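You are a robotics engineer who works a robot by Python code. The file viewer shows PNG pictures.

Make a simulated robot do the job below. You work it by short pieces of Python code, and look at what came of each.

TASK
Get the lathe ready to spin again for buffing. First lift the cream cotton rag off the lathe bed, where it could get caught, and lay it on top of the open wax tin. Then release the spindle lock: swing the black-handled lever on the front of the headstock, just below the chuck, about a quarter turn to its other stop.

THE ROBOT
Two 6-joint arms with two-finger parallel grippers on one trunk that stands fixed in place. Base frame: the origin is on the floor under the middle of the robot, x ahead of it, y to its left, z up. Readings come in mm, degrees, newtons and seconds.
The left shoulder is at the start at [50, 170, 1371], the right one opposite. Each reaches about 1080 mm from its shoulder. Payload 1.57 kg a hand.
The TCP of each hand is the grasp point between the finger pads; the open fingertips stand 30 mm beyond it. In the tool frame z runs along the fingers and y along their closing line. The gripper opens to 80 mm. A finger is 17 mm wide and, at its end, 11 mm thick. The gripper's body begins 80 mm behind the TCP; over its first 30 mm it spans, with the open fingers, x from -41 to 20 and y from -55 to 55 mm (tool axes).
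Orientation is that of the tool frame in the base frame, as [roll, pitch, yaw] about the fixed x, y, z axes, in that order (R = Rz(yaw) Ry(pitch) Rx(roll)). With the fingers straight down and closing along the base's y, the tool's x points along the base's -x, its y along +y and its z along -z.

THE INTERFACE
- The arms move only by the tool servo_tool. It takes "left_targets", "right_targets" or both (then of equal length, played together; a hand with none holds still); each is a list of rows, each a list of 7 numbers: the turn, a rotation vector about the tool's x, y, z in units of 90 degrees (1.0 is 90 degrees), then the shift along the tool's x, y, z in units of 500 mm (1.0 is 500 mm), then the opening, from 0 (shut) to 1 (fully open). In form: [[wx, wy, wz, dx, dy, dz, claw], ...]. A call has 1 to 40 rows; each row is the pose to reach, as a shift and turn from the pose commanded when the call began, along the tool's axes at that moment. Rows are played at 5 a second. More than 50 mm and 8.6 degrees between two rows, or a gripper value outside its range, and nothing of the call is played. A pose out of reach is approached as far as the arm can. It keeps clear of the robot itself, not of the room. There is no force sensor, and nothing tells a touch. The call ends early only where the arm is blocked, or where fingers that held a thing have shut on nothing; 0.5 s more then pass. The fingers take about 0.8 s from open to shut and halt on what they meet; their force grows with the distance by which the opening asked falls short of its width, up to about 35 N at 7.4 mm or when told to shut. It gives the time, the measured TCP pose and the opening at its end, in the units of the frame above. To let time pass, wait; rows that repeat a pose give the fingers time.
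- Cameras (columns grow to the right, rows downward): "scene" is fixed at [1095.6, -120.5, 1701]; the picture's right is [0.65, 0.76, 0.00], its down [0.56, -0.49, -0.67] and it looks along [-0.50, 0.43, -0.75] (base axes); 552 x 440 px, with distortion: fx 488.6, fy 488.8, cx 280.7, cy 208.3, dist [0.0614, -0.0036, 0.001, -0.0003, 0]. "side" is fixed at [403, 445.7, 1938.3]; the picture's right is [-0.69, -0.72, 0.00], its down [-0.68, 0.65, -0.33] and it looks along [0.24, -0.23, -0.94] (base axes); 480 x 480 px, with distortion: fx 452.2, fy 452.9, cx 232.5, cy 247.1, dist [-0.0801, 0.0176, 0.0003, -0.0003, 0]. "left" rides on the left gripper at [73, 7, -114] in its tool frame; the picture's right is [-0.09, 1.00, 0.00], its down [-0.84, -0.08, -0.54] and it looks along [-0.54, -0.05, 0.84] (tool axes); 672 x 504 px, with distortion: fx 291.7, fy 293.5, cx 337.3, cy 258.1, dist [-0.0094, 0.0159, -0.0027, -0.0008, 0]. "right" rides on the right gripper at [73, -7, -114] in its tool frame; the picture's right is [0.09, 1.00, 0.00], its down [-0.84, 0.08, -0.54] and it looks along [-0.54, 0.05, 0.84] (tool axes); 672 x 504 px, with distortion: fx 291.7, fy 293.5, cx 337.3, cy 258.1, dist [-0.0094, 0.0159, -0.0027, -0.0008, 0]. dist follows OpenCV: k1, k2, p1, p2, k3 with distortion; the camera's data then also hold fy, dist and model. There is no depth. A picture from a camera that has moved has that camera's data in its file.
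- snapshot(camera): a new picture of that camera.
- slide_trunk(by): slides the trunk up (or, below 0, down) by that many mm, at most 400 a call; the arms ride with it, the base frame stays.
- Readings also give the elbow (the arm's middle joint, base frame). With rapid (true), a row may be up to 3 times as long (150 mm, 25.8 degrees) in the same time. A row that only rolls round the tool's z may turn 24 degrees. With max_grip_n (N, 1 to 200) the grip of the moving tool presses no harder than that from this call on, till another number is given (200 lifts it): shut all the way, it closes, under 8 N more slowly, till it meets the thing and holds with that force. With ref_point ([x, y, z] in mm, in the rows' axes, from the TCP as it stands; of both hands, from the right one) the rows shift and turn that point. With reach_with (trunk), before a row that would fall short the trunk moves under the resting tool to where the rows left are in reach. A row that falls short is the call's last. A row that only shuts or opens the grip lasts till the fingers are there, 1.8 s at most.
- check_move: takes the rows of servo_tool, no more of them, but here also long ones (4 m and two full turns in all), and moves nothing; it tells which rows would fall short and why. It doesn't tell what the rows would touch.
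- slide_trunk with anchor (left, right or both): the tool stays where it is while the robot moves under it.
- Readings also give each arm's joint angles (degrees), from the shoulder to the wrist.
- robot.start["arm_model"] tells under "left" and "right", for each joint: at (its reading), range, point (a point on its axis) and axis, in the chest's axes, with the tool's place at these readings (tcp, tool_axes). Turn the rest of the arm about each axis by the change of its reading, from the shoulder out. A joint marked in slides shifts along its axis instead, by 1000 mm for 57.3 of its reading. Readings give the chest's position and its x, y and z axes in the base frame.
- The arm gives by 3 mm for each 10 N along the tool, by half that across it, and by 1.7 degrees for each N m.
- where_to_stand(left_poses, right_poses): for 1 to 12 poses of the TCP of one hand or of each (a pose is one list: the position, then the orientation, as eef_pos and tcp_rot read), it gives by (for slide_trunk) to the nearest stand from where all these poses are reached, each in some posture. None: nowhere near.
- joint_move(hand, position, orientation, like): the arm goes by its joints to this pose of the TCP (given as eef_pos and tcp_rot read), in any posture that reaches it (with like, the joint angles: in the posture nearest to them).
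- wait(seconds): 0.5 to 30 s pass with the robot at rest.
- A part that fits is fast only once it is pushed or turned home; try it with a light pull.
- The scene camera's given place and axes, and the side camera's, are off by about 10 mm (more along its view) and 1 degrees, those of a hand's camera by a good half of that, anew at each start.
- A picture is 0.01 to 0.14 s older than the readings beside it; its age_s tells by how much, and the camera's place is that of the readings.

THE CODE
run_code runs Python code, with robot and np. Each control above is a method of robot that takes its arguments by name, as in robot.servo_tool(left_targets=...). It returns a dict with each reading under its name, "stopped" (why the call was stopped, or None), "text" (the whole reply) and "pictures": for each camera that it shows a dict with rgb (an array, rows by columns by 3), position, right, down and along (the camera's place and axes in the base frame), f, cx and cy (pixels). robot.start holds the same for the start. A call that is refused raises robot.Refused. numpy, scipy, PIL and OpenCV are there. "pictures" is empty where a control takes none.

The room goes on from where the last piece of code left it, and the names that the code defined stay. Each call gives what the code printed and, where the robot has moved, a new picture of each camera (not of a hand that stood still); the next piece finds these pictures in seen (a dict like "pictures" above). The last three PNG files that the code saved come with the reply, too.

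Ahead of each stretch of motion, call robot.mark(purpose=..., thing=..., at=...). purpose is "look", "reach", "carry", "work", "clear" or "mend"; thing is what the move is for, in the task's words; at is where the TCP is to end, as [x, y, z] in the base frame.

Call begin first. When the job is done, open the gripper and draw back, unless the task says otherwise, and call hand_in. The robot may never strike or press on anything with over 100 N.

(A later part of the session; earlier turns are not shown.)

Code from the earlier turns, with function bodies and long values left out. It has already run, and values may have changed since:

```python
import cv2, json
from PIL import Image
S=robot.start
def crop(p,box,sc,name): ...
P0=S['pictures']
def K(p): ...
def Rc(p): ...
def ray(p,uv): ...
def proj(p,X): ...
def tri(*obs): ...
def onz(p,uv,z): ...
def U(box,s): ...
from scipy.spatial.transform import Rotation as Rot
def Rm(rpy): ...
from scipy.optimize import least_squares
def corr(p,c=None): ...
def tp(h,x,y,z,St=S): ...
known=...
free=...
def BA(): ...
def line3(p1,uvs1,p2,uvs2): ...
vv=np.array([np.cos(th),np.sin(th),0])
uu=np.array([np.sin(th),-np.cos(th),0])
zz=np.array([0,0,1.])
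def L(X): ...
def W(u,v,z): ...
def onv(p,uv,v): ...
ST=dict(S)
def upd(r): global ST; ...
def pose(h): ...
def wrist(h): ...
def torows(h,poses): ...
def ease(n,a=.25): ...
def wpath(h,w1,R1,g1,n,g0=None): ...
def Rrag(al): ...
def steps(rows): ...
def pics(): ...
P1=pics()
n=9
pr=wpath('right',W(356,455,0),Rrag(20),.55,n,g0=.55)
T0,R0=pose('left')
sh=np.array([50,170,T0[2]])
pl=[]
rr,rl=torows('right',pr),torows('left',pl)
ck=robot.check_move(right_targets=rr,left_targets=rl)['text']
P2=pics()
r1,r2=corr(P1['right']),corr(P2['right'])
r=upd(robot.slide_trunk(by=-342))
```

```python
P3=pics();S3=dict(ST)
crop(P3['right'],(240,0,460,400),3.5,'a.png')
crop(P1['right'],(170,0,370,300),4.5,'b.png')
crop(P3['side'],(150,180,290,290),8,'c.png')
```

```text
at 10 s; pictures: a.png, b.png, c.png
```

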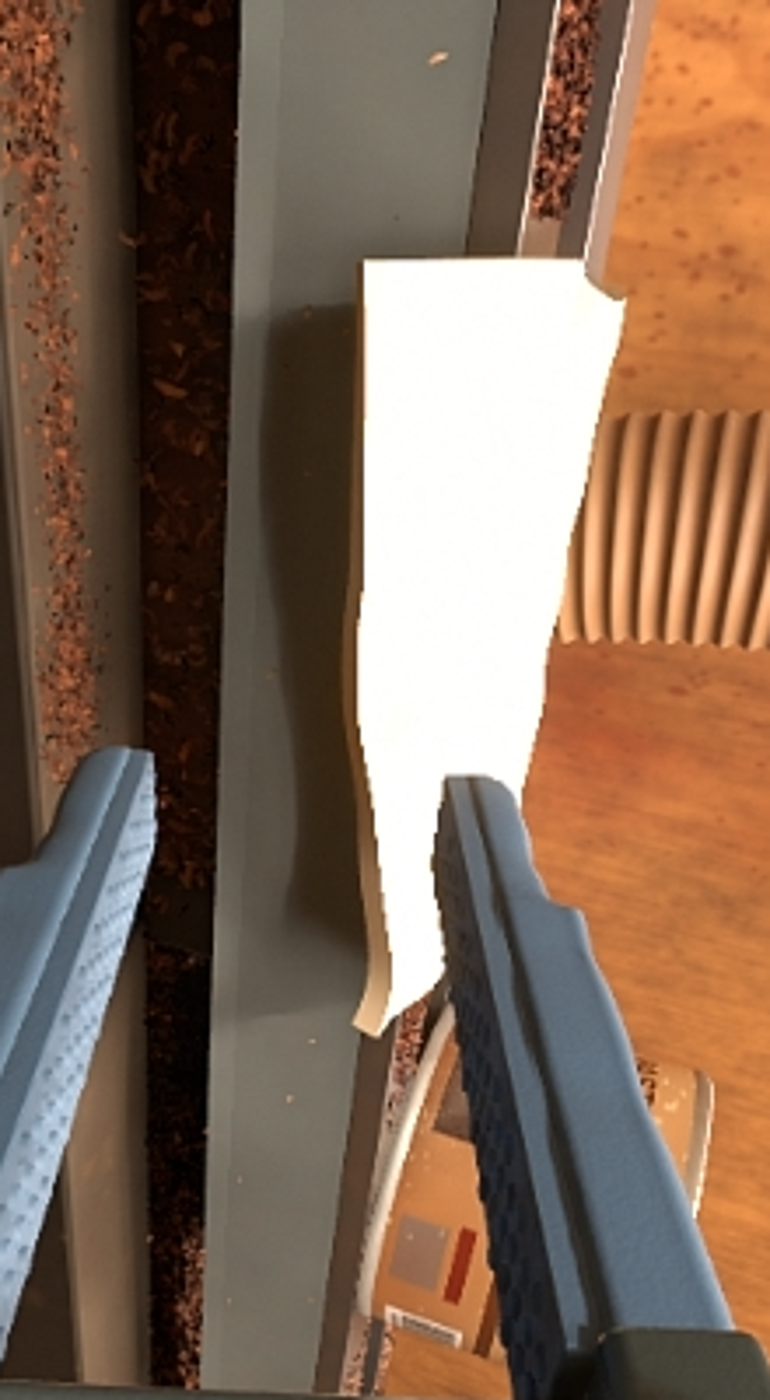

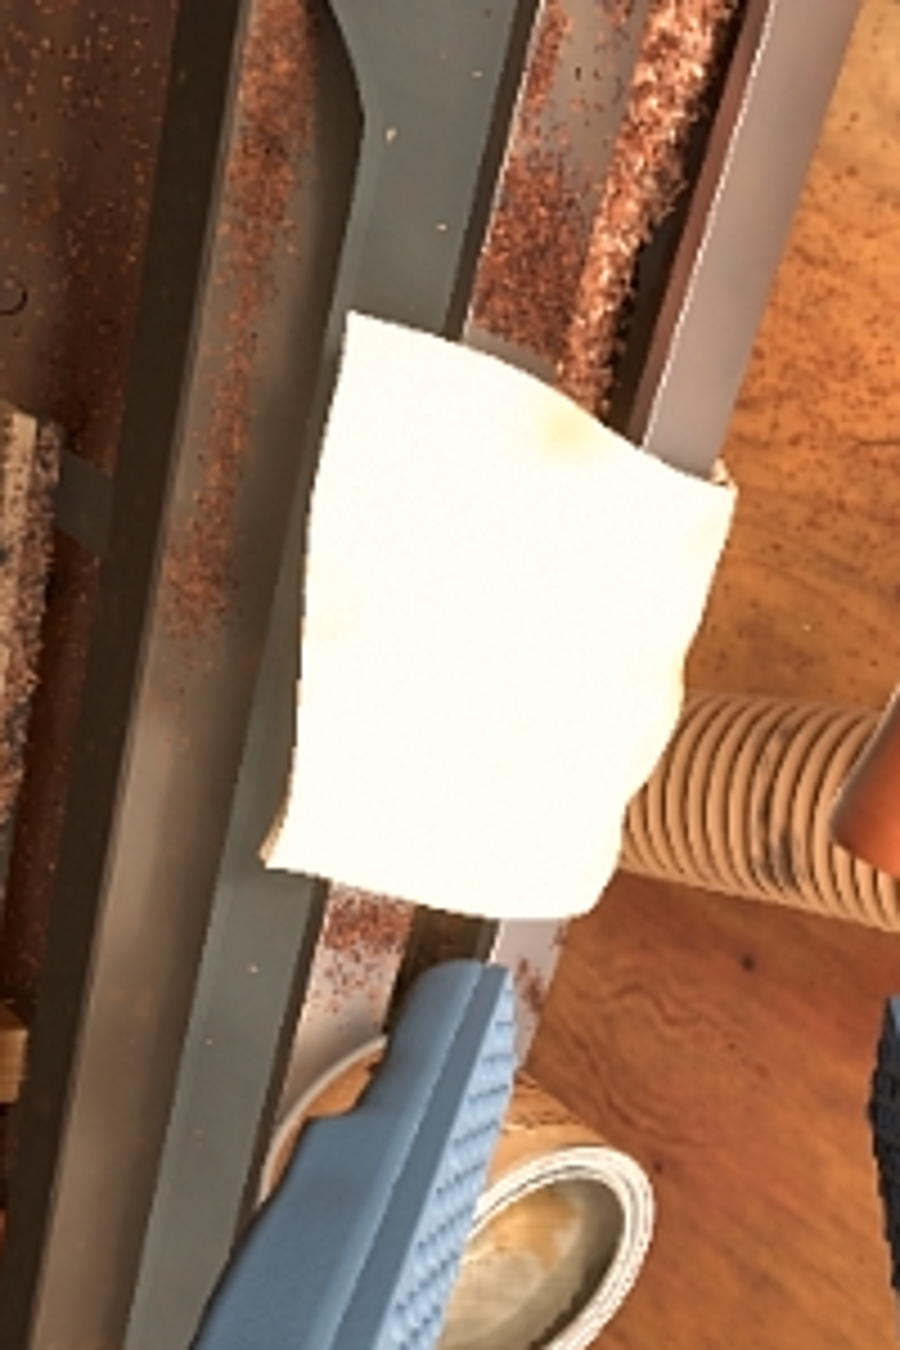

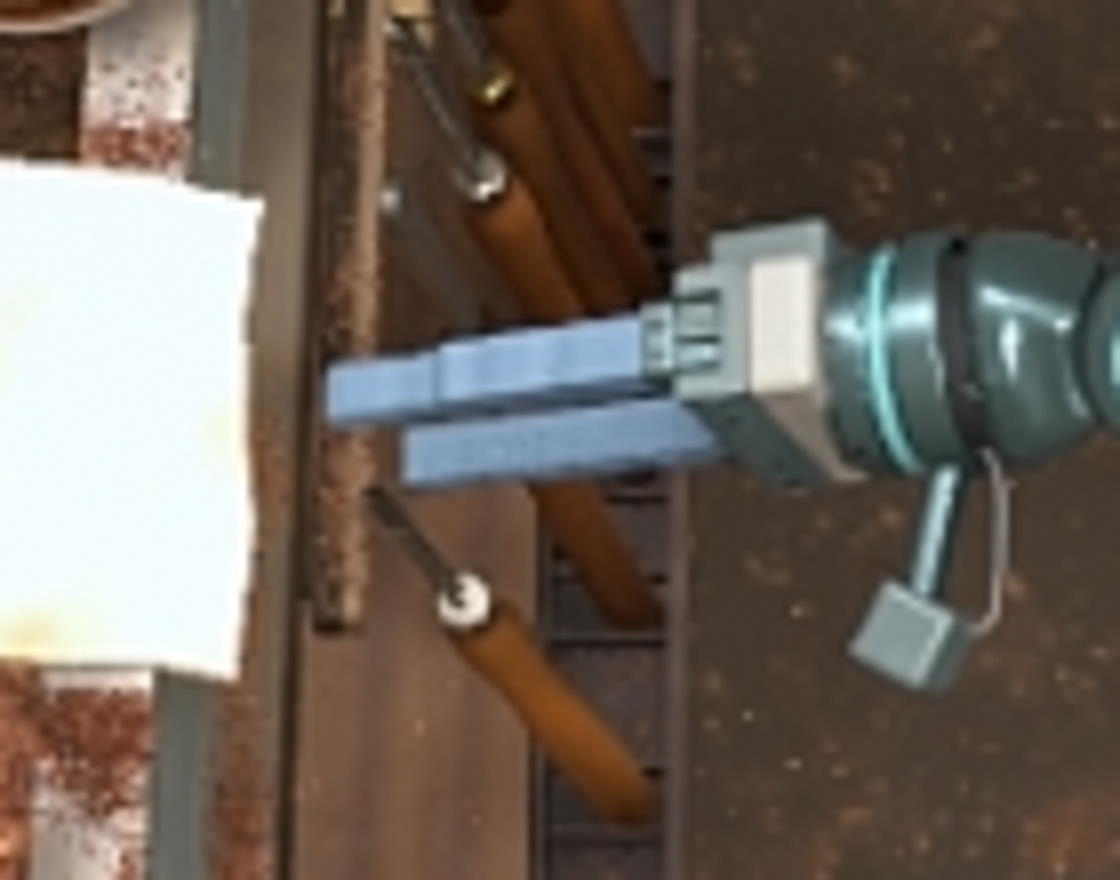

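```python
ua=U((240,0),3.5);ub=U((170,0),4.5);uc=U((150,180),8)
R1,R2,R3=P1['right'],P2['right'],P3['right']
free['ragFH']+=[(R3,ua(365,261)),(R1,ub(350,312))]
free['ragFT']+=[(R3,ua(379,1035)),(R1,ub(267,866)),(R2,(40,199))]
free['ragBH']+=[(R3,ua(624,299)),(R1,ub(737,487)),(R2,(126,46))]
free['speck1']=[(R3,ua(437,58)),(R1,ub(390,135))]
free['speck2']=[(R3,ua(312,1041)),(R1,ub(253,968))]
free['speck3']=[(R3,ua(290,1098)),(R1,ub(210,1041))]
free['fer1']+=[(R1,(124,96)),(R3,(22,193))]
free['tin']+=[(R2,(179,269))]
known+=[(P3['side'],uc(328,370),tp('right',-8.5,31,30,S3),1),(P3['side'],uc(330,422),tp('right',8.5,28,30,S3),1),(P3['side'],uc(403,432),tp('right',-8.5,-22,30,S3),1),(P3['side'],uc(407,482),tp('right',8.5,-22,30,S3),1),
 (R3,ua(152,751),tp('right',8.5,-22,30,S3),2),(R3,ua(445,775),tp('right',8.5,22,30,S3),2)]
PT=BA()
for k in PT: print(k,L(PT[k]))
r1,r2,r3=corr(R1),corr(R2),corr(R3);csc,csd,clf,crt=[corr(P0[k]) for k in('scene','side','left','right')]
def xsec(*obs):
    A=[];B=[]
    for p,uv in obs:
        o,d=ray(p,uv);n=np.array([d[2],-d@vv]);n/=np.linalg.norm(n);A.append(n);B.append(n@[o@vv,o[2]])
    x=np.linalg.lstsq(np.array(A),np.array(B),rcond=None)[0];return x.round(1),(np.array(A)@x-B).round(1)
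print('way top edge',xsec((r3,ua(521,245)),(r1,ub(468,325)),(csd,uc(150,680))))
print('way low edge',xsec((r3,ua(467,245)),(r1,ub(448,325))))
print('casting low edge',xsec((r3,ua(225,600)),(r1,ub(262,660))))
for q in((362,600),(358,700),(368,780),(378,860),(390,960)): print(onv(r3,ua(*q),724))
```

```text
scene [ 1.6   3.57 -2.73  0.35 -0.04  0.22]
side [ 2.5  -0.65  5.85  0.01 -0.02 -0.34]
left [ 4.29  1.19  5.47  1.09 -0.45  0.28]
right [ 6.36 -2.57 -4.22  0.29 -0.1  -0.41]
ragFH [713.5 317.2 929.8] [0.7, 0.4, 0.5, 0.3, 0.2, 0.6]
ragBH [809.4 410.6 954.2] [0.2, 0.8, 1.2, 1.8, 1.6, 3.1]
ragFT [813.3 213.5 950.5] [0.7, 0.2, 0.3, 0.9, 1.5]
tin [ 945.2  190.6 1028.7] [0.4, 0.6, 0.4]
ball [486.7 464.4 997.9] [0.2, 0.1, 0.1]
screw [ 504.   458.  1031.8] [0.3, 0.5, 0.2]
hub [ 516.4  471.2 1030.9] [0.2, 0.2, 0.0]
disc [ 534.6  489.8 1028.6] [0.5, 0.3, 0.4]
root [ 562.2  517.1 1029.4] [0.1, 0.6, 0.5]
bolt [612.2 424.2 889.2] [0.1, 0.3, 0.2]
bolt2 [586.5 414.  849.6] [0.1, 0.3, 0.2]
floorbolt [369.2 425.6   8.1] [0.3, 0.2, 0.3]
fer1 [750.7 208.3 695.3] [0.6, 0.2, 0.3, 1.0, 0.2]
fer3 [869.1  87.5 696. ] [0.2, 0.5, 0.4]
table [294.6 455.8 712.3] [0.3, 0.5, 0.2]
red [ 404.6  585.1 1026.7] [0.1, 0.0]
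green [ 403.7  586.5 1074.8] [0.5, 0.1]
slotA [ 206.7 -121.5  263.5] [0.2, 0.5, 0.3]
slotB [206.2 118.4 257.1] [0.1, 0.5, 0.3]
rail [743.6 258.4 797.4] [0.4, 1.3, 0.8]
speck1 [695.7 333.9 937.7] [0.5, 15.7]
speck2 [875.3 210.1 921.9] [1.2, 12.4]
speck3 [905.2 192.7 913.8] [1.2, 19.6]
[1.0, 0.8, 1.2, 1.2, 0.3, 0.1, 0.1, 0.4, 1.0, 0.8, 2.3, 2.7, 2.7, 2.6, 1.9, 2.2, 0.9, 1.0, 0.5, 0.6, 0.6, 0.3, 2.1, 1.2]
ragFH [282.8 727.8 929.8]
ragBH [285.  861.7 954.2]
ragFT [426.7 724.6 950.5]
tin [ 536.3  801.3 1028.7]
ball [ 18.1 672.5 997.9]
screw [  34.9  680.1 1031.8]
hub [  34.4  698.2 1030.9]
disc [  34.2  724.3 1028.6]
root [  34.5  763.1 1029.4]
bolt [135.5 732.3 889.2]
bolt2 [124.4 707.  849.6]
floorbolt [-37.9 562.1   8.1]
fer1 [385.9 676.7 695.3]
fer3 [555.  674.5 696. ]
table [-112.1  531.   712.3]
red [-125.2  700.3 1026.7]
green [-126.8  700.6 1074.8]
slotA [232.3  59.4 263.5]
slotB [ 62.8 229.3 257.1]
rail [345.6 707.3 797.4]
speck1 [258.4 727.2 937.7]
speck2 [473.  765.8 921.9]
speck3 [506.5 774.6 913.8]
way top edge (array([749.3, 949. ]), array([-0.,  0., -0.]))
way low edge (array([749.9, 939.8]), array([-0., -0.]))
casting low edge (array([738.6, 903. ]), array([0., 0.]))
[332.4 724.  936.2]
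[350.7 724.  937.5]
[366.1 724.  941.2]
[382.7 724.  945.3]
[405.6 724.  950.8]
at 10 s; pictures: none, as the robot has not moved
```

```python
for k in('speck1','speck2','speck3'): free.pop(k)
free['ragBH']=free['ragBH'][:3]
free['speck1']=[(R3,ua(437,58)),(R1,ub(442,227))]
PT=BA()
for k in PT: print(k,L(PT[k]))
r1,r2,r3=corr(R1),corr(R2),corr(R3);csc,csd,clf,crt=[corr(P0[k]) for k in('scene','side','left','right')]
print('way top edge',xsec((r3,ua(521,245)),(r1,ub(468,325)),(csd,uc(150,680))))
print('way low edge',xsec((r3,ua(467,245)),(r1,ub(448,325))))
print('casting low edge',xsec((r3,ua(225,600)),(r1,ub(262,660))))
for q in((362,600),(358,700),(368,780),(378,860),(390,960)): print(onv(r3,ua(*q),725))
```

```text
scene [ 2.7   3.51 -2.51  0.36  0.03  0.19]
side [ 1.63 -0.57  6.28  0.   -0.08 -0.28]
left [ 4.44  1.15  5.63  1.07 -0.38  0.31]
right [ 6.52 -2.45 -3.52  0.21 -0.06 -0.37]
ragFH [713.4 316.8 929.9] [0.7, 0.4, 0.0, 0.4, 0.1, 0.5]
ragBH [808.3 411.1 952.2] [0.4, 0.5, 0.2]
ragFT [813.4 213.7 950.5] [0.8, 0.3, 0.3, 0.9, 1.4]
tin [ 945.2  190.8 1028.6] [0.3, 0.5, 0.3]
ball [486.6 464.2 997.8] [0.1, 0.1, 0.0]
screw [ 504.   457.8 1031.6] [0.3, 0.5, 0.2]
hub [ 516.3  471.  1030.8] [0.2, 0.1, 0.1]
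disc [ 534.5  489.6 1028.4] [0.4, 0.3, 0.3]
root [ 562.1  516.9 1029.2] [0.2, 0.7, 0.5]
bolt [612.  423.8 888.3] [0.3, 0.3, 0.2]
bolt2 [586.3 413.6 848.9] [0.3, 0.3, 0.2]
floorbolt [368.1 424.3   7.7] [0.3, 0.2, 0.4]
fer1 [750.6 208.2 695.9] [0.8, 0.3, 0.8, 0.7, 0.1]
fer3 [868.8  87.2 695.5] [0.2, 0.6, 0.5]
table [294.4 455.2 712.2] [0.3, 0.5, 0.2]
red [ 404.6  584.9 1026.5] [0.2, 0.1]
green [ 403.7  586.3 1074.6] [0.5, 0.2]
slotA [ 206.1 -122.7  264.1] [0.2, 0.5, 0.3]
slotB [205.7 117.3 257.5] [0.1, 0.5, 0.3]
rail [743.3 258.1 796.8] [0.3, 1.2, 0.8]
speck1 [708.3 349.4 931.8] [0.1, 0.2]
[0.9, 0.8, 1.3, 1.2, 0.3, 0.2, 0.2, 0.4, 1.1, 1.0, 2.0, 2.3, 2.5, 2.4, 1.8, 2.3, 0.6, 1.1, 0.6, 0.5, 0.6, 0.4, 1.9, 1.1]
ragFH [283.  727.4 929.9]
ragBH [283.9 861.3 952.2]
ragFT [426.6 724.8 950.5]
tin [ 536.2  801.4 1028.6]
ball [ 18.2 672.3 997.8]
screw [  35.   679.9 1031.6]
hub [  34.4  698.  1030.8]
disc [  34.3  724.  1028.4]
root [  34.6  762.8 1029.2]
bolt [135.6 732.  888.3]
bolt2 [124.6 706.6 848.9]
floorbolt [-37.8 560.5   7.7]
fer1 [385.9 676.7 695.9]
fer3 [555.  674.  695.5]
table [-111.9  530.4  712.2]
red [-125.1  700.1 1026.5]
green [-126.7  700.5 1074.6]
slotA [232.7  58.2 264.1]
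slotB [ 63.3 228.2 257.5]
rail [345.6 706.9 796.8]
speck1 [256.4 747.  931.8]
way top edge (array([749.1, 949. ]), array([-0. ,  0.1, -0. ]))
way low edge (array([749.8, 939.8]), array([-0., -0.]))
casting low edge (array([738.4, 903.1]), array([0., 0.]))
[332.8 725.  935.9]
[351.1 725.  937.1]
[366.5 725.  940.9]
[383.2 725.  945. ]
[406.1 725.  950.5]
at 10 s; pictures: none, as the robot has not moved
```

```python
def tippose(u,v,al,Hw,g):
    R=Rrag(al);w=W(u,v-250*np.cos(np.radians(al)),Hw);return (w+220*R[:,2],R,g)
T0,R0=pose('right');Hw=wrist('right')[2];tip0=L(T0+30*R0[:,2]);al0=np.degrees(np.arcsin(-R0[2,2]));print(tip0,al0,Hw)
ps=[]
for s in ease(8):
    k=np.clip((s-.7)/.3,0,1)
    ps.append(tippose(357,tip0[1]+(744-tip0[1])*s,al0+(18.1-al0)*k,Hw,.55))
ps.append((ps[-1][0],ps[-1][1],0))
rr=torows('right',ps);print(steps(rr),robot.check_move(right_targets=rr)['text'])
robot.mark(purpose='reach',thing='cream cotton rag',at=ps[-1][0].round().tolist())
r=upd(robot.servo_tool(right_targets=rr))
```

```text
[357.  688.8 940.2] 20.299483509443373 1026.923983339154
(9.7, 1.0) every row is in reach
stopped: None
left L [-355.4  504.4  807.3] rot [-179.8, 0.0, -145.7] open 79.9 q [83.2, 0.0, 1.2, 1.2, 0.1, -90.0, -48.8]
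right L [356.7 715.  958.4] rot [108.2, -0.1, 135.1] open 2.3 q [-26.3, 0.0, 6.4, 6.4, 44.4, -25.9, 42.6]
at 12 s; pictures: scene, right, side
```

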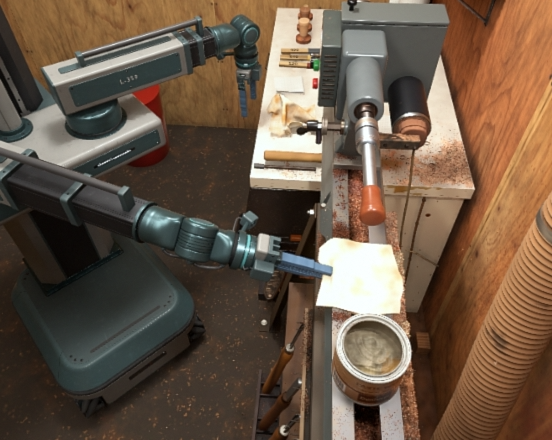

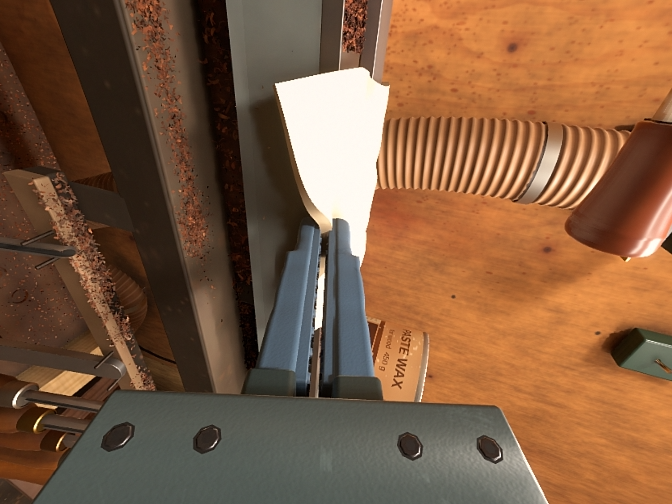

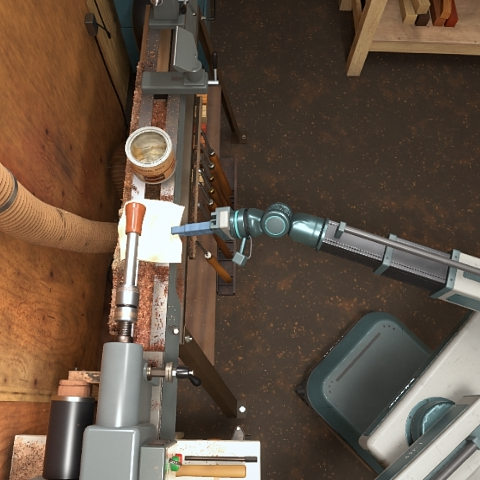

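```python
robot.mark(purpose='carry',thing='cream cotton rag',at=(pose('right')[0]+[0,0,190]).round().tolist())
r=upd(robot.slide_trunk(by=190))
```

```text
stopped: None
left L [-356.1  505.6  997.3] rot [-179.8, 0.0, -145.7] open 79.9 q [83.0, 0.0, 1.2, 1.2, 0.1, -90.0, -48.7]
right L [ 357.5  716.1 1147.7] rot [108.4, 0.0, 135.0] open 2.3 q [-26.4, 0.0, 6.4, 6.4, 44.1, -26.0, 42.9]
at 15 s; pictures: scene, right, left, side
```

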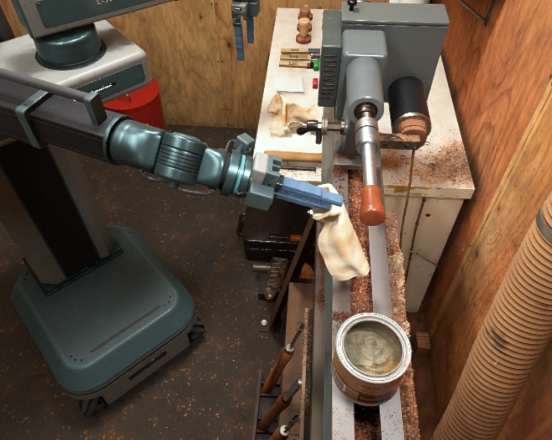

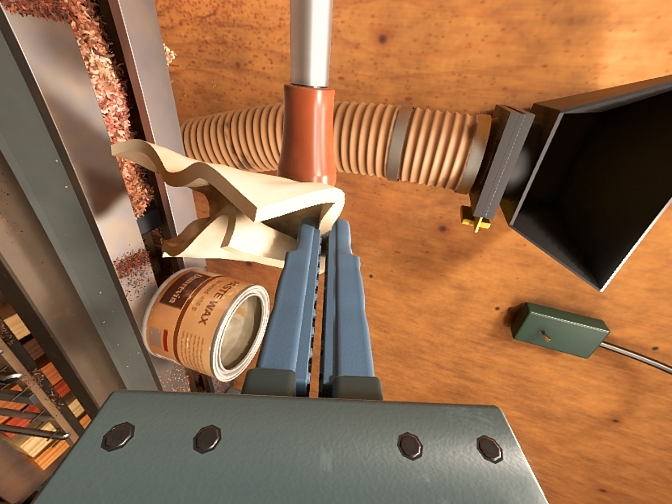

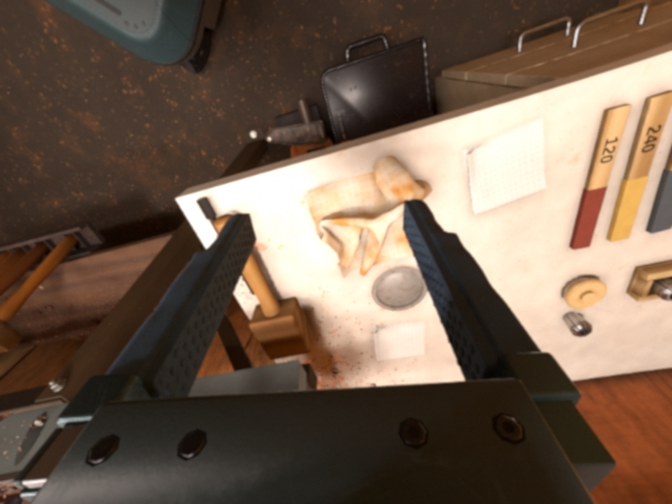

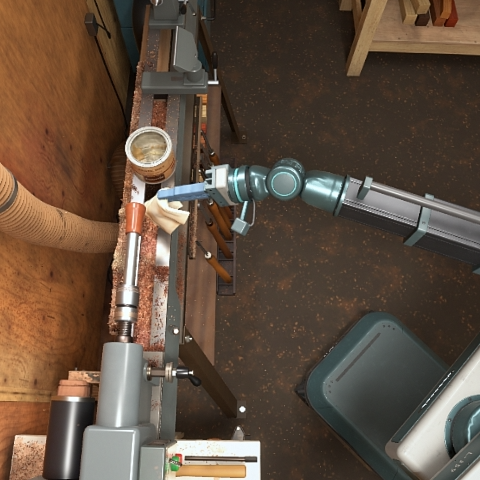

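```python
P4=pics();S4=dict(ST)
crop(P4['right'],(90,110,370,290),4,'a.png')
crop(P4['scene'],(290,165,400,295),8,'b.png')
crop(P4['side'],(125,170,215,250),10,'c.png')
```

```text
at 15 s; pictures: a.png, b.png, c.png
```

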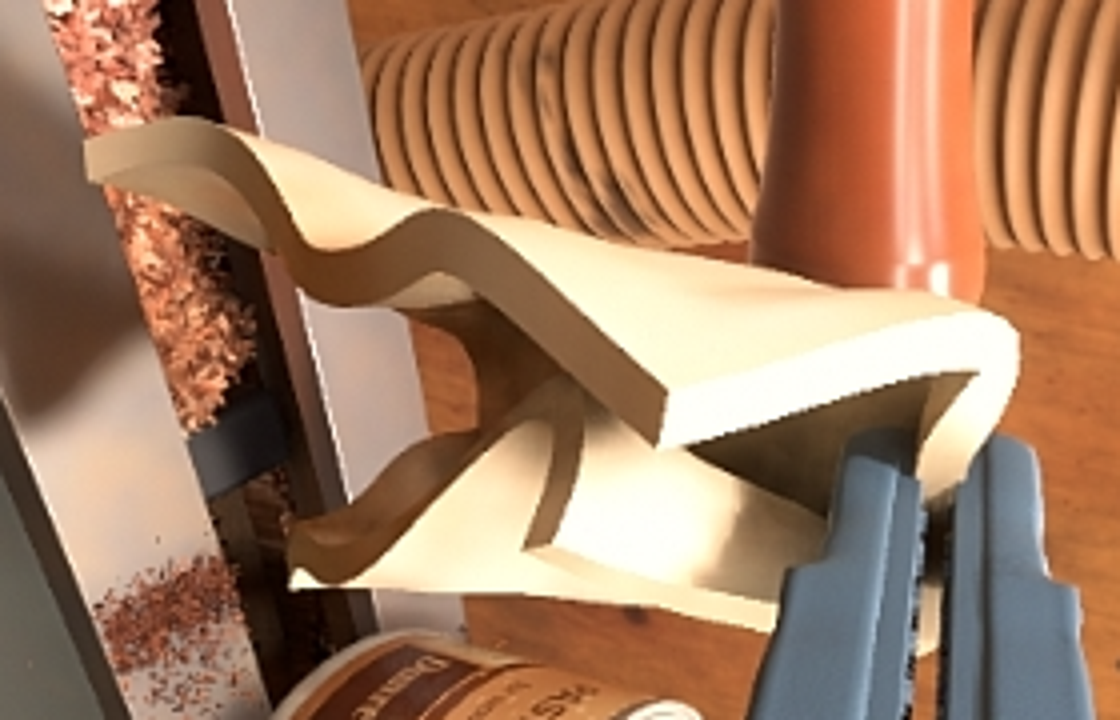

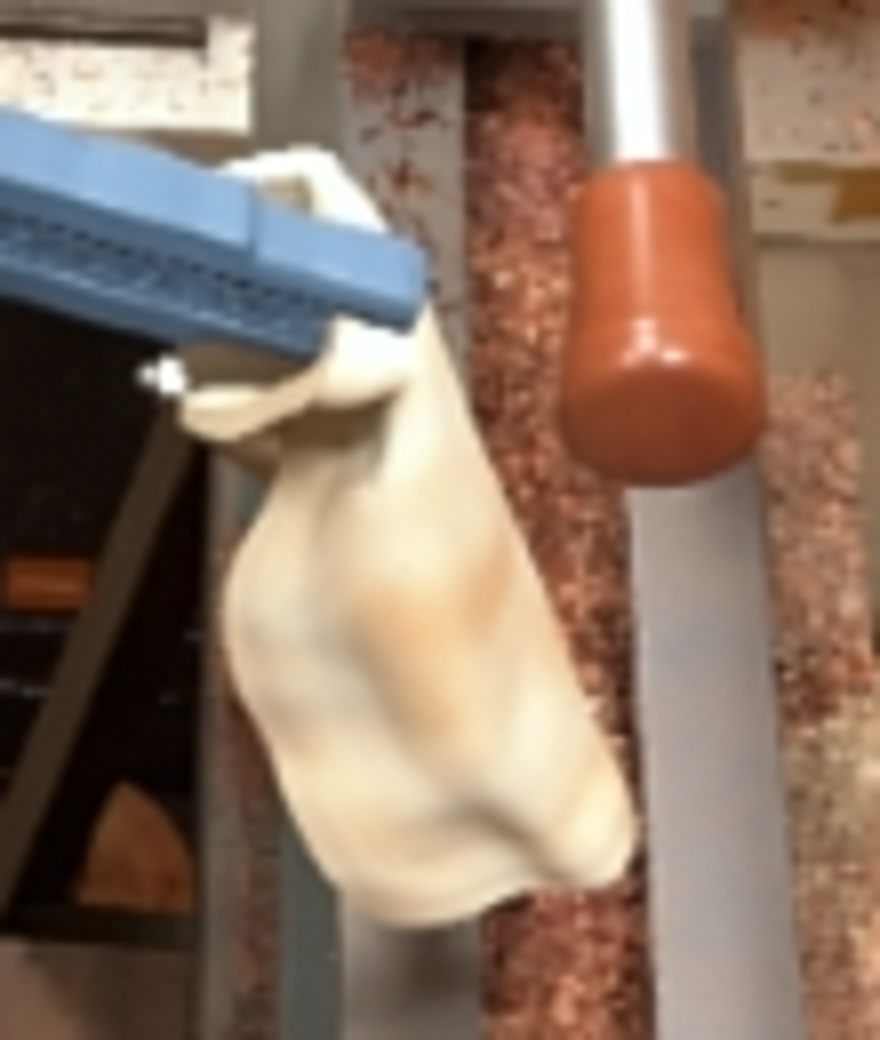

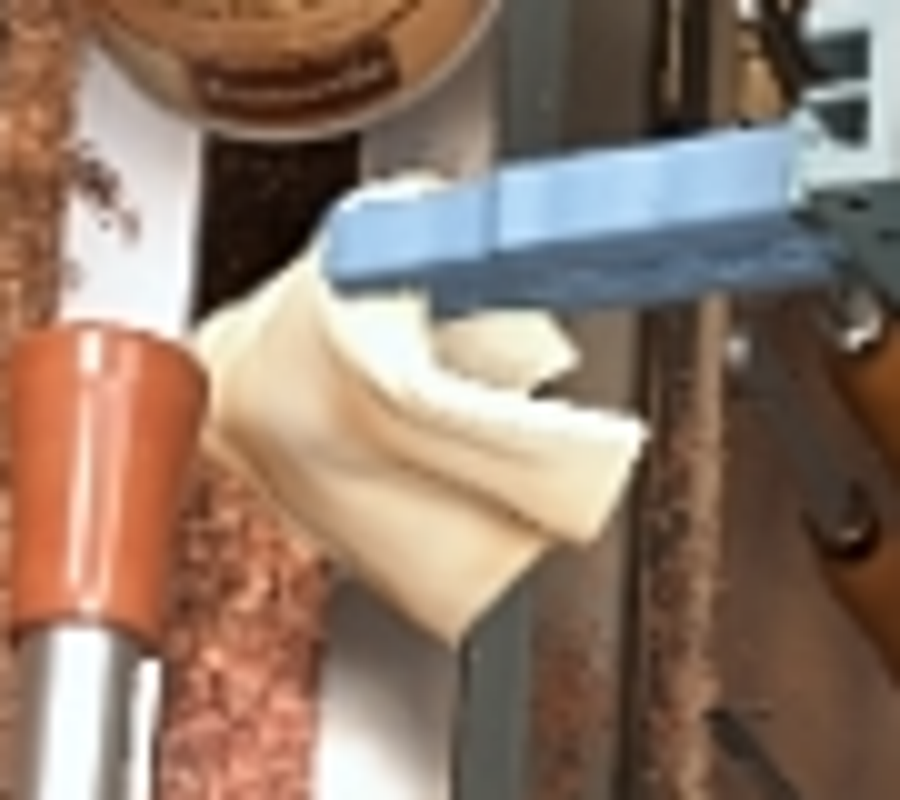

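```python
ua=U((90,110),4);ub=U((290,165),8);uc=U((125,170),10);r4=corr(P4['right'])
for nm,ob in(('botH',((r4,ua(88,160)),(csd,uc(455,648)))),('frontH',((r4,ua(665,420)),(csd,uc(645,425)))),('frontT',((r4,ua(535,548)),(csd,uc(578,362)))),('botT',((r4,ua(292,585)),(csc,ub(390,925)))),('botMid',((r4,ua(478,400)),(csc,ub(630,850))))):
    X,e=tri(*ob);print(nm,L(X),e)
T0,R0=pose('right');print(L(T0+30*R0[:,2]),L(wrist('right')))
```

```text
botH [332.9 742.1 998.6] [1.4, 1.4]
frontH [ 325.6  687.5 1132.2] [1.2, 1.2]
frontT [ 354.   704.6 1102.2] [0.3, 0.3]
botT [ 411.9  751.8 1007.4] [2.6, 2.6]
botMid [ 392.6  802.5 1012.6] [1.7, 1.7]
[ 357.6  744.6 1138.2] [ 356.8  507.4 1217.1]
at 15 s; pictures: none, as the robot has not moved
```

```python
from scipy.interpolate import PchipInterpolator
Hw=wrist('right')[2]
wp=np.array([(357.6,744.6,18.4),(410,752,8.5),(470,790,7),(515,837,7),(528,856,13),(528,853,24),(528,820,33),(528,780,39.5),(529,752,42.6)])
def spl(wp,wt,n,a=.15):
    d=np.r_[0,np.cumsum(np.linalg.norm(np.diff(wp,axis=0)*wt,axis=1))];return PchipInterpolator(d/d[-1],wp)(ease(n,a))
ps=[tippose(u,v,al,Hw,0) for u,v,al in spl(wp,[1,1,4.4],32,.12)]
rr=torows('right',ps);ck=robot.check_move(right_targets=rr)['text'];print(steps(rr),ck)
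if 'every row' in ck:
    robot.mark(purpose='carry',thing='cream cotton rag',at=ps[-1][0].round().tolist())
    r=upd(robot.servo_tool(right_targets=rr));print(r['text'])
```

```text
(16.0, 3.6) every row is in reach
stopped: None
left L [-356.2  505.1  997.5] rot [-179.8, 0.0, -145.7] open 79.9 q [83.1, 0.0, 1.2, 1.2, 0.0, -90.0, -48.8]
right L [ 530.8  730.4 1068.2] rot [132.4, -0.2, 135.3] open 2.3 q [-15.3, 0.0, 10.1, 10.1, 28.9, -50.3, 49.4]
time_s: 25.8
left_eef_pos: [103.1, 609.4, 997.5]
left_tcp_rot: [-179.8, 0.0, -145.7]
left_opening: 79.9
left_joint angles: [83.1, 0.0, 1.2, 1.2, 0.0, -90.0, -48.8]
left_elbow: [93.1, 510.5, 1220.5]
right_eef_pos: [891.3, 144.3, 1068.2]
right_tcp_rot: [132.4, -0.2, 135.3]
right_opening: 2.3
right_joint angles: [-15.3, 0.0, 10.1, 10.1, 28.9, -50.3, 49.4]
right_elbow: [678.1, 1.8, 1219.1]
right joints allow a turn about the tool's z of: [120.0, -220.0]
trunk travel left (down, up): [-724.0, 246.0]
chest position: [0.9, 1.8, 1218.4]
chest axes: [[1.0, 0.0, -0.0009], [0.0, 1.0, -0.001], [0.0009, 0.001, 1.0]]
at 26 s; pictures: scene, right, side
```

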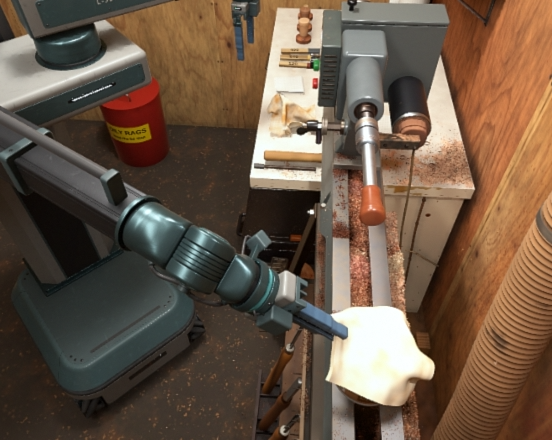

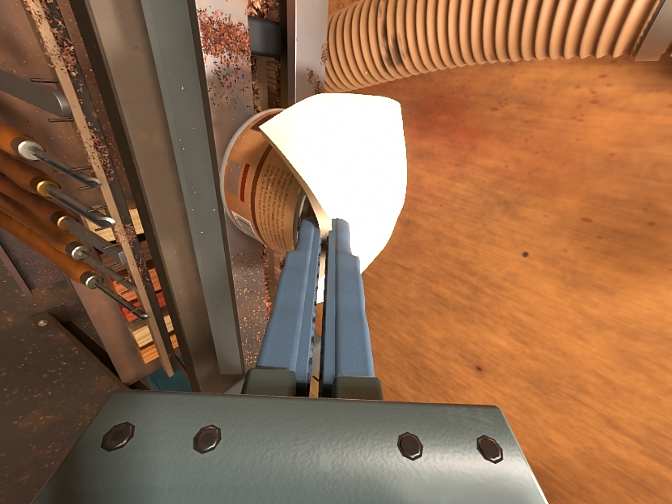

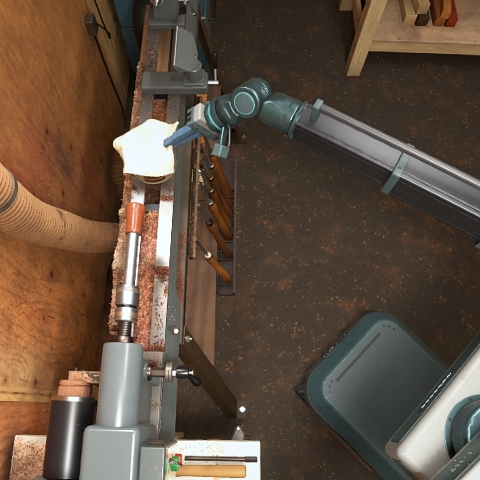

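```python
P5=pics();S5=dict(ST)
def overlay(p,box,s,name,lines):
    im=np.array(Image.fromarray(p['rgb']).crop(box).resize((int((box[2]-box[0])*s),int((box[3]-box[1])*s)),Image.BICUBIC))
    for ln in lines:
        q=(proj(corr(p),ln)+.5-box[:2])*s;cv2.polylines(im,[q.round().astype(np.int32)],False,(0,200,0),1)
    Image.fromarray(im).save(name)
t=np.linspace(0,2*np.pi,50)
rim=[[W(536+54*np.cos(x),801+54*np.sin(x),z) for x in t] for z in(1029,949)]
overlay(P5['scene'],(300,280,460,430),6,'a.png',rim);overlay(P5['side'],(95,100,205,200),8,'b.png',rim)
```

```text
at 26 s; pictures: a.png, b.png
```

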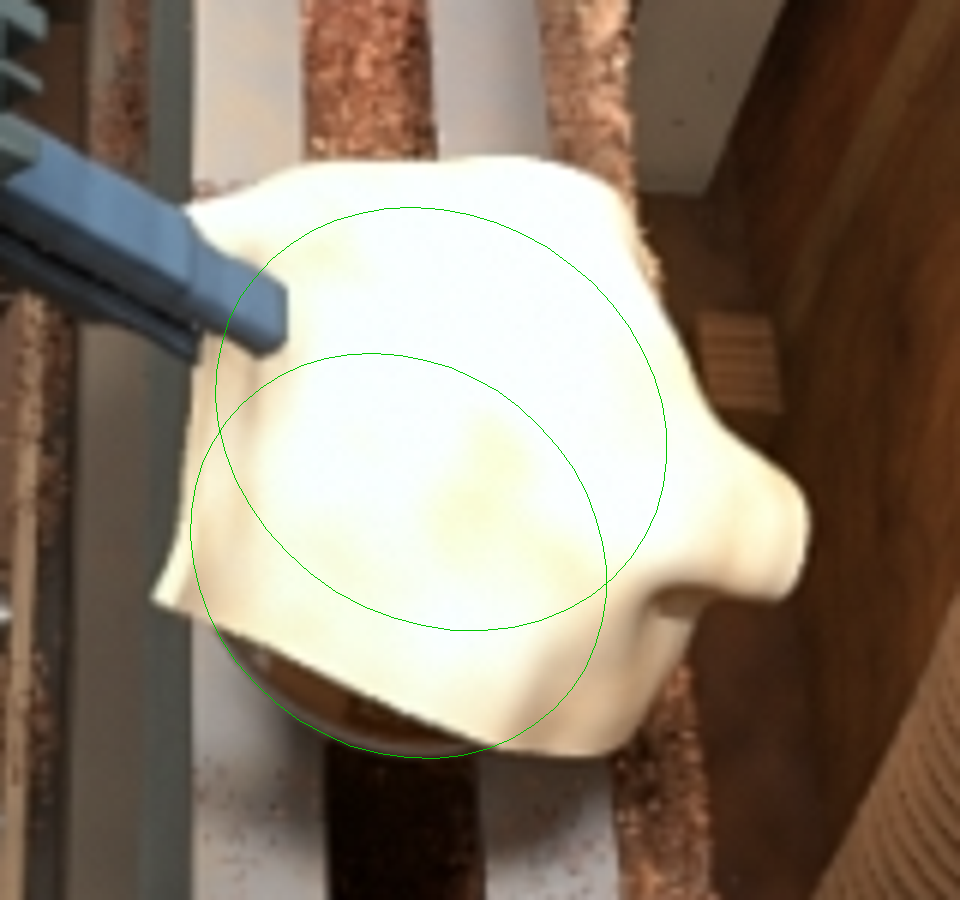

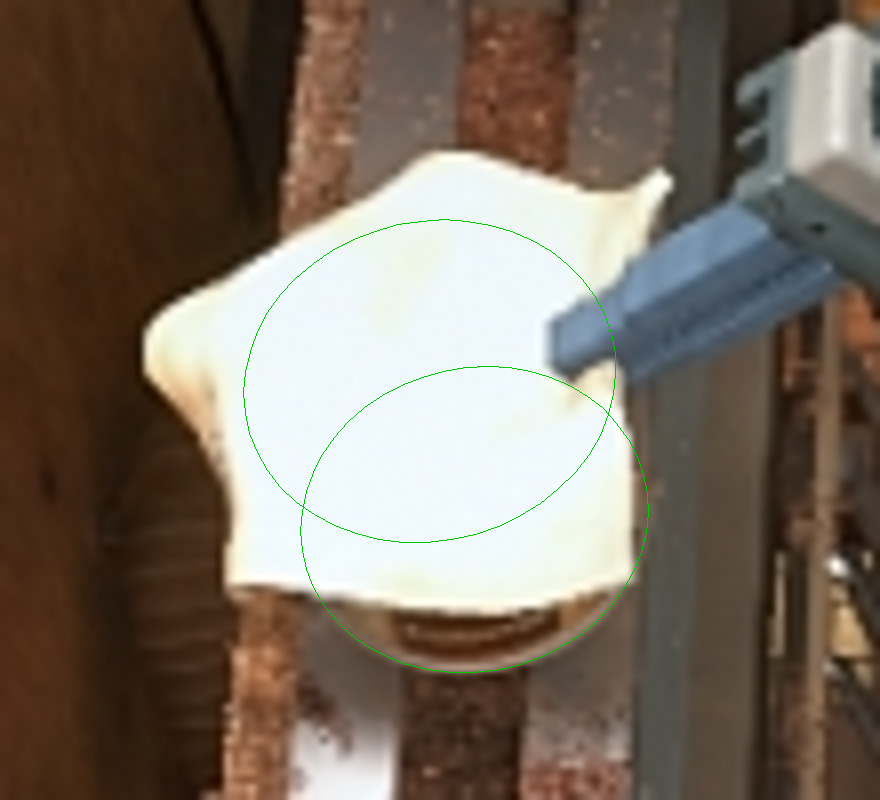

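```python
Hw=wrist('right')[2];T0,R0=pose('right');tip0=L(T0+30*R0[:,2])
ps=[tippose(tip0[0]-2*s,tip0[1]+(739-tip0[1])*s,42.4+2.1*s,Hw,0) for s in ease(3)]
robot.mark(purpose='carry',thing='cream cotton rag',at=ps[-1][0].round().tolist())
r=upd(robot.servo_tool(right_targets=torows('right',ps)))
u0=tip0[0]-2
ps=[tippose(u0,739,44.5,Hw,.4)]+[tippose(u0,739-60*s,44.5,Hw,.4) for s in ease(6)]
robot.mark(purpose='clear',thing='cream cotton rag',at=ps[-1][0].round().tolist())
r=upd(robot.servo_tool(right_targets=torows('right',ps)))
```

```text
stopped: None
left L [-356.2  505.   997.5] rot [-179.8, 0.0, -145.7] open 79.9 q [83.1, 0.0, 1.2, 1.2, 0.0, -90.0, -48.8]
right L [ 529.3  717.1 1064.9] rot [134.6, 0.3, 135.4] open 2.3 q [-15.2, 0.0, 9.8, 9.8, 26.9, -51.7, 50.2]
stopped: None
left L [-356.2  505.   997.5] rot [-179.8, 0.0, -145.7] open 79.9 q [83.1, 0.0, 1.2, 1.2, 0.0, -90.0, -48.8]
right L [ 526.   713.8 1061.4] rot [134.8, -0.2, 134.8] open 31.5 q [-15.2, 0.0, 9.7, 9.7, 26.6, -51.9, 51.1]
at 29 s; pictures: scene, right, side
```

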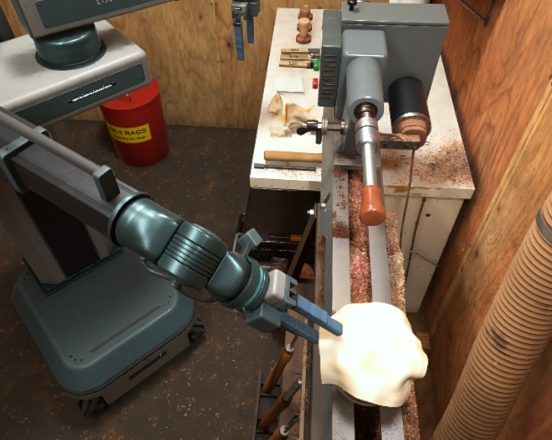

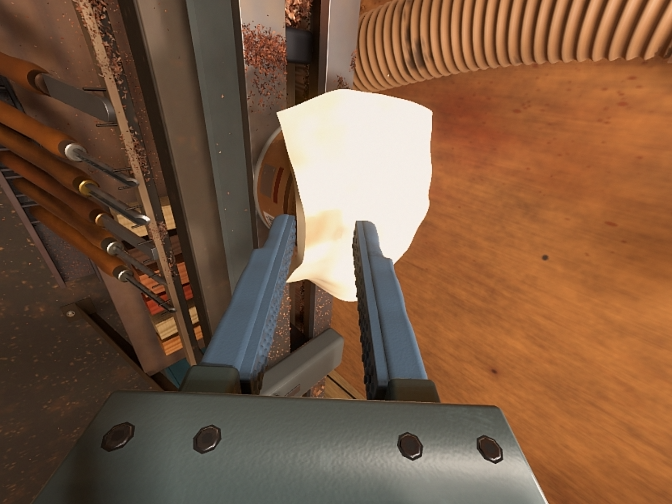

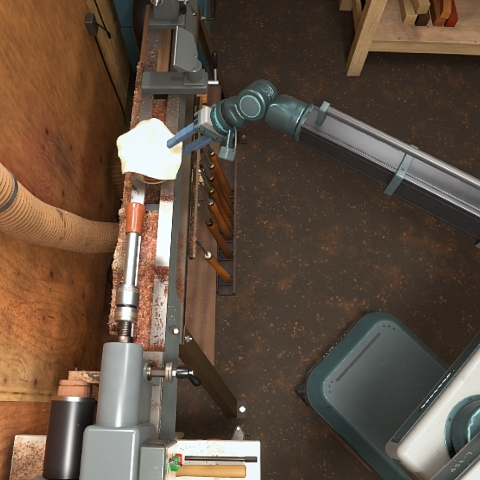

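```python
print(r['text']);print(Hw,wrist('right'))
```

```text
time_s: 28.3
left_eef_pos: [103.1, 609.3, 997.5]
left_tcp_rot: [-179.8, 0.0, -145.7]
left_opening: 79.9
left_joint angles: [83.1, 0.0, 1.2, 1.2, 0.0, -90.0, -48.8]
left_elbow: [93.1, 510.5, 1220.5]
right_eef_pos: [876.2, 135.9, 1061.4]
right_tcp_rot: [134.8, -0.2, 134.8]
right_opening: 31.5
right_joint angles: [-15.2, 0.0, 9.7, 9.7, 26.6, -51.9, 51.1]
right_elbow: [667.8, -3.4, 1220.1]
right hand out of reach, approached as far as the arm can: row 3 (row 3: the arm can't take that pose from this posture; short by 13.0 mm and 0.0 degrees)
right joints allow a turn about the tool's z of: [120.0, -220.0]
trunk travel left (down, up): [-724.0, 246.0]
chest position: [0.9, 1.8, 1218.4]
chest axes: [[1.0, 0.0, -0.0008], [0.0, 1.0, -0.001], [0.0008, 0.001, 1.0]]
1216.5456214906217 [ 765.81335242   25.51871832 1216.41858176]
at 29 s; pictures: none, as the robot has not moved
```

```python
T0,R0=pose('right')
for d in([0,0,0],W(0,-15,0),W(0,-60,0)):
    for dz in(-6,-4,-3,-2,-1,0,1,2,3,4,6):
        t=robot.check_move(right_targets=torows('right',[(T0+d+np.array([0,0,dz]),R0,.4)]))['text'];print(np.round(d),dz,t[:220])
```

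```text
[0 0 0] -6 right hand would fall short: row 1 (row 1: the arm can't take that pose from this posture; short by 5.0 mm and 0.0 degrees; no clear posture reaches the last pose from here; with reach_with the robot looks for a place fr
[0 0 0] -4 right hand would fall short: row 1 (row 1: the arm can't take that pose from this posture; short by 3.0 mm and 0.0 degrees; no clear posture reaches the last pose from here; with reach_with the robot looks for a place fr
[0 0 0] -3 every row is in reach
[0 0 0] -2 every row is in reach
[0 0 0] -1 every row is in reach
[0 0 0] 0 every row is in reach
[0 0 0] 1 every row is in reach
[0 0 0] 2 every row is in reach
[0 0 0] 3 right hand would fall short: row 1 (row 1: the arm can't take that pose from this posture; short by 3.0 mm and 0.0 degrees; no clear posture reaches the last pose from here; it does with the tool turned by [7.0, 7.0, 11.
[0 0 0] 4 right hand would fall short: row 1 (row 1: the arm can't take that pose from this posture; short by 4.0 mm and 0.0 degrees; no clear posture reaches the last pose from here; it does with the tool turned by [7.0, 7.0, 11.
[0 0 0] 6 right hand would fall short: row 1 (row 1: the arm can't take that pose from this posture; short by 6.0 mm and 0.0 degrees; no clear posture reaches the last pose from here; it does with the tool turned by [7.0, 7.0, 11.
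[-11. -11.   0.] -6 right hand would fall short: row 1 (row 1: the arm can't take that pose from this posture; short by 9.0 mm and 0.0 degrees; no clear posture reaches the last pose from here; with reach_with the robot looks for a place fr
[-11. -11.   0.] -4 right hand would fall short: row 1 (row 1: the arm can't take that pose from this posture; short by 8.0 mm and 0.0 degrees; no clear posture reaches the last pose from here; with reach_with the robot looks for a place fr
[-11. -11.   0.] -3 every row is in reach
[-11. -11.   0.] -2 every row is in reach
[-11. -11.   0.] -1 every row is in reach
[-11. -11.   0.] 0 every row is in reach
[-11. -11.   0.] 1 every row is in reach
[-11. -11.   0.] 2 every row is in reach
[-11. -11.   0.] 3 right hand would fall short: row 1 (row 1: the arm can't take that pose from this posture; short by 8.0 mm and 0.0 degrees; no clear posture reaches the last pose from here; it does with the tool turned by [7.0, 7.0, 11.
[-11. -11.   0.] 4 right hand would fall short: row 1 (row 1: the arm can't take that pose from this posture; short by 9.0 mm and 0.0 degrees; no clear posture reaches the last pose from here; it does with the tool turned by [7.0, 7.0, 11.
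[-11. -11.   0.] 6 right hand would fall short: row 1 (row 1: the arm can't take that pose from this posture; short by 13.0 mm and 0.0 degrees; no clear posture reaches the last pose from here; it does with the tool turned by [7.0, 7.0, 11
[-42. -43.   0.] -6 right hand would fall short: row 1 (row 1: the arm can't take that pose from this posture; short by 21.0 mm and 0.0 degrees; no clear posture reaches the last pose from here; with reach_with the robot looks for a place f
[-42. -43.   0.] -4 every row is in reach
[-42. -43.   0.] -3 every row is in reach
[-42. -43.   0.] -2 every row is in reach
[-42. -43.   0.] -1 every row is in reach
[-42. -43.   0.] 0 every row is in reach
[-42. -43.   0.] 1 every row is in reach
[-42. -43.   0.] 2 every row is in reach
[-42. -43.   0.] 3 right hand would fall short: row 1 (row 1: the arm can't take that pose from this posture; short by 21.0 mm and 0.0 degrees; no clear posture reaches the last pose from here; it does with the tool turned by [7.0, 7.0, 11
[-42. -43.   0.] 4 right hand would fall short: row 1 (row 1: the arm can't take that pose from this posture; short by 31.0 mm and 0.0 degrees; no clear posture reaches the last pose from here; it does with the tool turned by [7.0, 7.0, 11
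[-42. -43.   0.] 6 right hand would fall short: row 1 (row 1: the arm can't take that pose from this posture; short by 40.0 mm and 0.0 degrees; no clear posture reaches the last pose from here; it does with the tool turned by [7.0, 7.0, 11
at 29 s; pictures: scene, side
```

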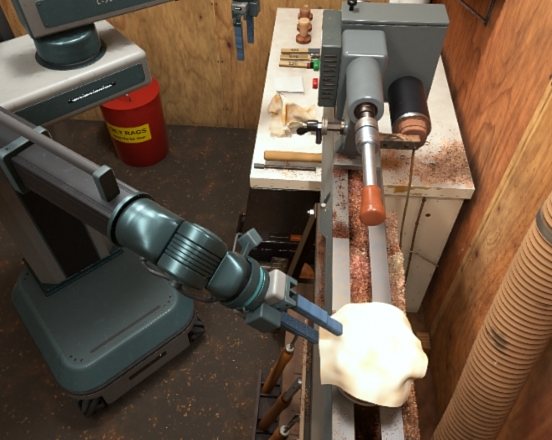

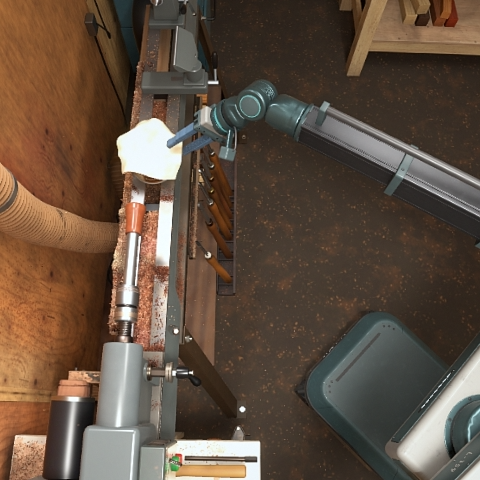

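```python
import time
def okrows(rows): return 'every row' in robot.check_move(right_targets=rows)['text']
def band(pre,p,it=5):
    def f(dz): return okrows(torows('right',pre+[(p[0]+[0,0,dz],p[1],p[2])]))
    c=next((x for x in(0,-3,3,-6,6) if f(x)),None)
    if c is None: return None
    e=[]
    for sg in(-1,1):
        lo,hi=0,7.
        for _ in range(it):
            m=(lo+hi)/2
            if f(c+sg*m): lo=m
            else: hi=m
        e.append(c+sg*(lo+hi)/2)
    return e
def plane():
    T0,R0=pose('right');A=[];B=[]
    rad=wrist('right')-np.array([50,-170,0]);rad[2]=0;rn=np.linalg.norm(rad);rad/=rn;tan=np.cross(zz,rad)
    for d in(np.zeros(3),rad*(150 if rn<640 else -150),-tan*150):
        e=band([],(T0+d,R0,.4),6);A.append([1,d[0],d[1]]);B.append(np.mean(e));print(np.round(e,2))
    return np.linalg.solve(A,B)
def fix(ps,pl_):
    w0=wrist('right');out=[]
    for T,R,g in ps:
        w=T-220*R[:,2];out.append((T+[0,0,w0[2]-w[2]+pl_@[1,w[0]-w0[0],w[1]-w0[1]]],R,g))
    return out
t0=time.time();PL=plane();print(PL,time.time()-t0)
AM=S['arm_model']['right']
def FKR(q):
    R=np.eye(3)
    for i in(0,4,5,6): R=R@Rot.from_rotvec(np.array(AM['axis'][i])*np.radians(q[i]-AM['at'][i])).as_matrix()
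    return np.array(S['chest axes']).T@R@np.array(AM['tool_axes']).T
q0=np.array(ST['right_joint angles']);print(Rot.from_matrix(FKR(q0)).as_euler('xyz',degrees=True),ST['right_tcp_rot'])
AXu,AXz=34.5,1030.5
def Rlev(phi,rad=31):
    # phi: handle direction seen from the front, degrees counter-clockwise from straight down
    e=np.sin(np.radians(phi))*uu-np.cos(np.radians(phi))*zz;b=np.arcsin(rad/250)
    z=np.cos(b)*vv+np.sin(b)*e;x=np.cos(b)*e-np.sin(b)*vv;return np.column_stack([x,np.cross(z,x),z])
def yawq(w): return -np.degrees(np.arctan2(w[1]+170,w[0]-50))
def ikw(w,R,g):
    o=least_squares(lambda x:Rot.from_matrix(FKR([yawq(w),0,0,0,*x]).T@R).as_rotvec(),g);return o.x.round(1)
for v in(370,435):
    for ph in(-117,-72,-27,18,63): print(v,ph,ikw(W(AXu,v,0),Rlev(ph),[110,12,-98-(ph+27)]))
```

```text
[-3.77  2.9 ]
[-3.23  3.12]
[-3.66  2.57]
[-4.37500000e-01 -2.65402626e-03  3.09515936e-05] 7.897270679473877
[ 1.34723280e+02 -1.12374516e-01  1.34815999e+02] [134.8, -0.2, 134.8]
370 -117 [69.1  9.1 47.5]
370 -72 [105.3   8.4 -33. ]
370 -27 [118.9  13.2 -91.1]
370 18 [ 112.    18.3 -129.2]
370 63 [  98.9   21.4 -161.4]
435 -117 [64.3  7.4 52.4]
435 -72 [109.3   6.7 -37.1]
435 -27 [123.1  11.7 -95.4]
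435 18 [ 114.3   16.7 -131.5]
435 63 [  99.6   19.7 -162.3]
at 29 s; pictures: scene, side
```

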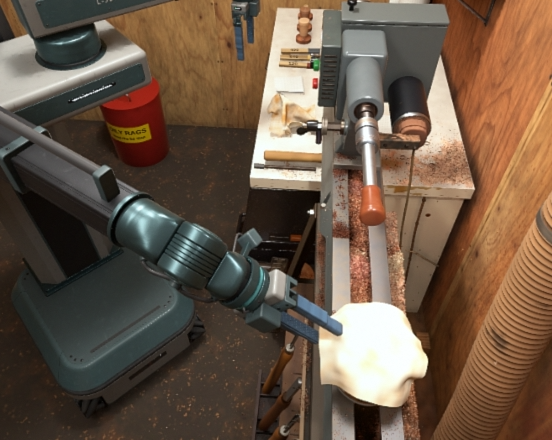

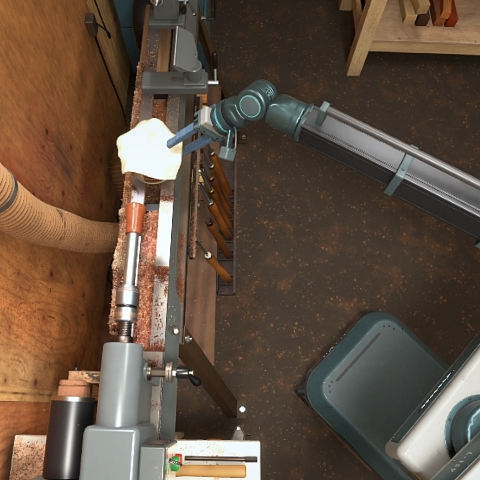

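```python
T0,R0=pose('right')
ps=fix([(T0+W(0,-100*s,0),R0,.4) for s in ease(8)],PL)
robot.mark(purpose='clear',thing='cream cotton rag',at=ps[-1][0].round().tolist())
r=upd(robot.servo_tool(right_targets=torows('right',ps)));print([l for l in r['text'].split('\n') if 'reach' in l])
```

```text
stopped: None
left L [-355.   505.5  997.8] rot [-179.8, 0.0, -145.7] open 79.9 q [83.1, 0.0, 1.2, 1.2, 0.0, -90.0, -48.8]
right L [ 528.4  615.  1062.7] rot [134.8, -0.2, 134.8] open 31.5 q [-10.7, 0.0, 7.4, 7.4, 29.6, -54.1, 46.2]
[]
at 31 s; pictures: scene, right, side
```

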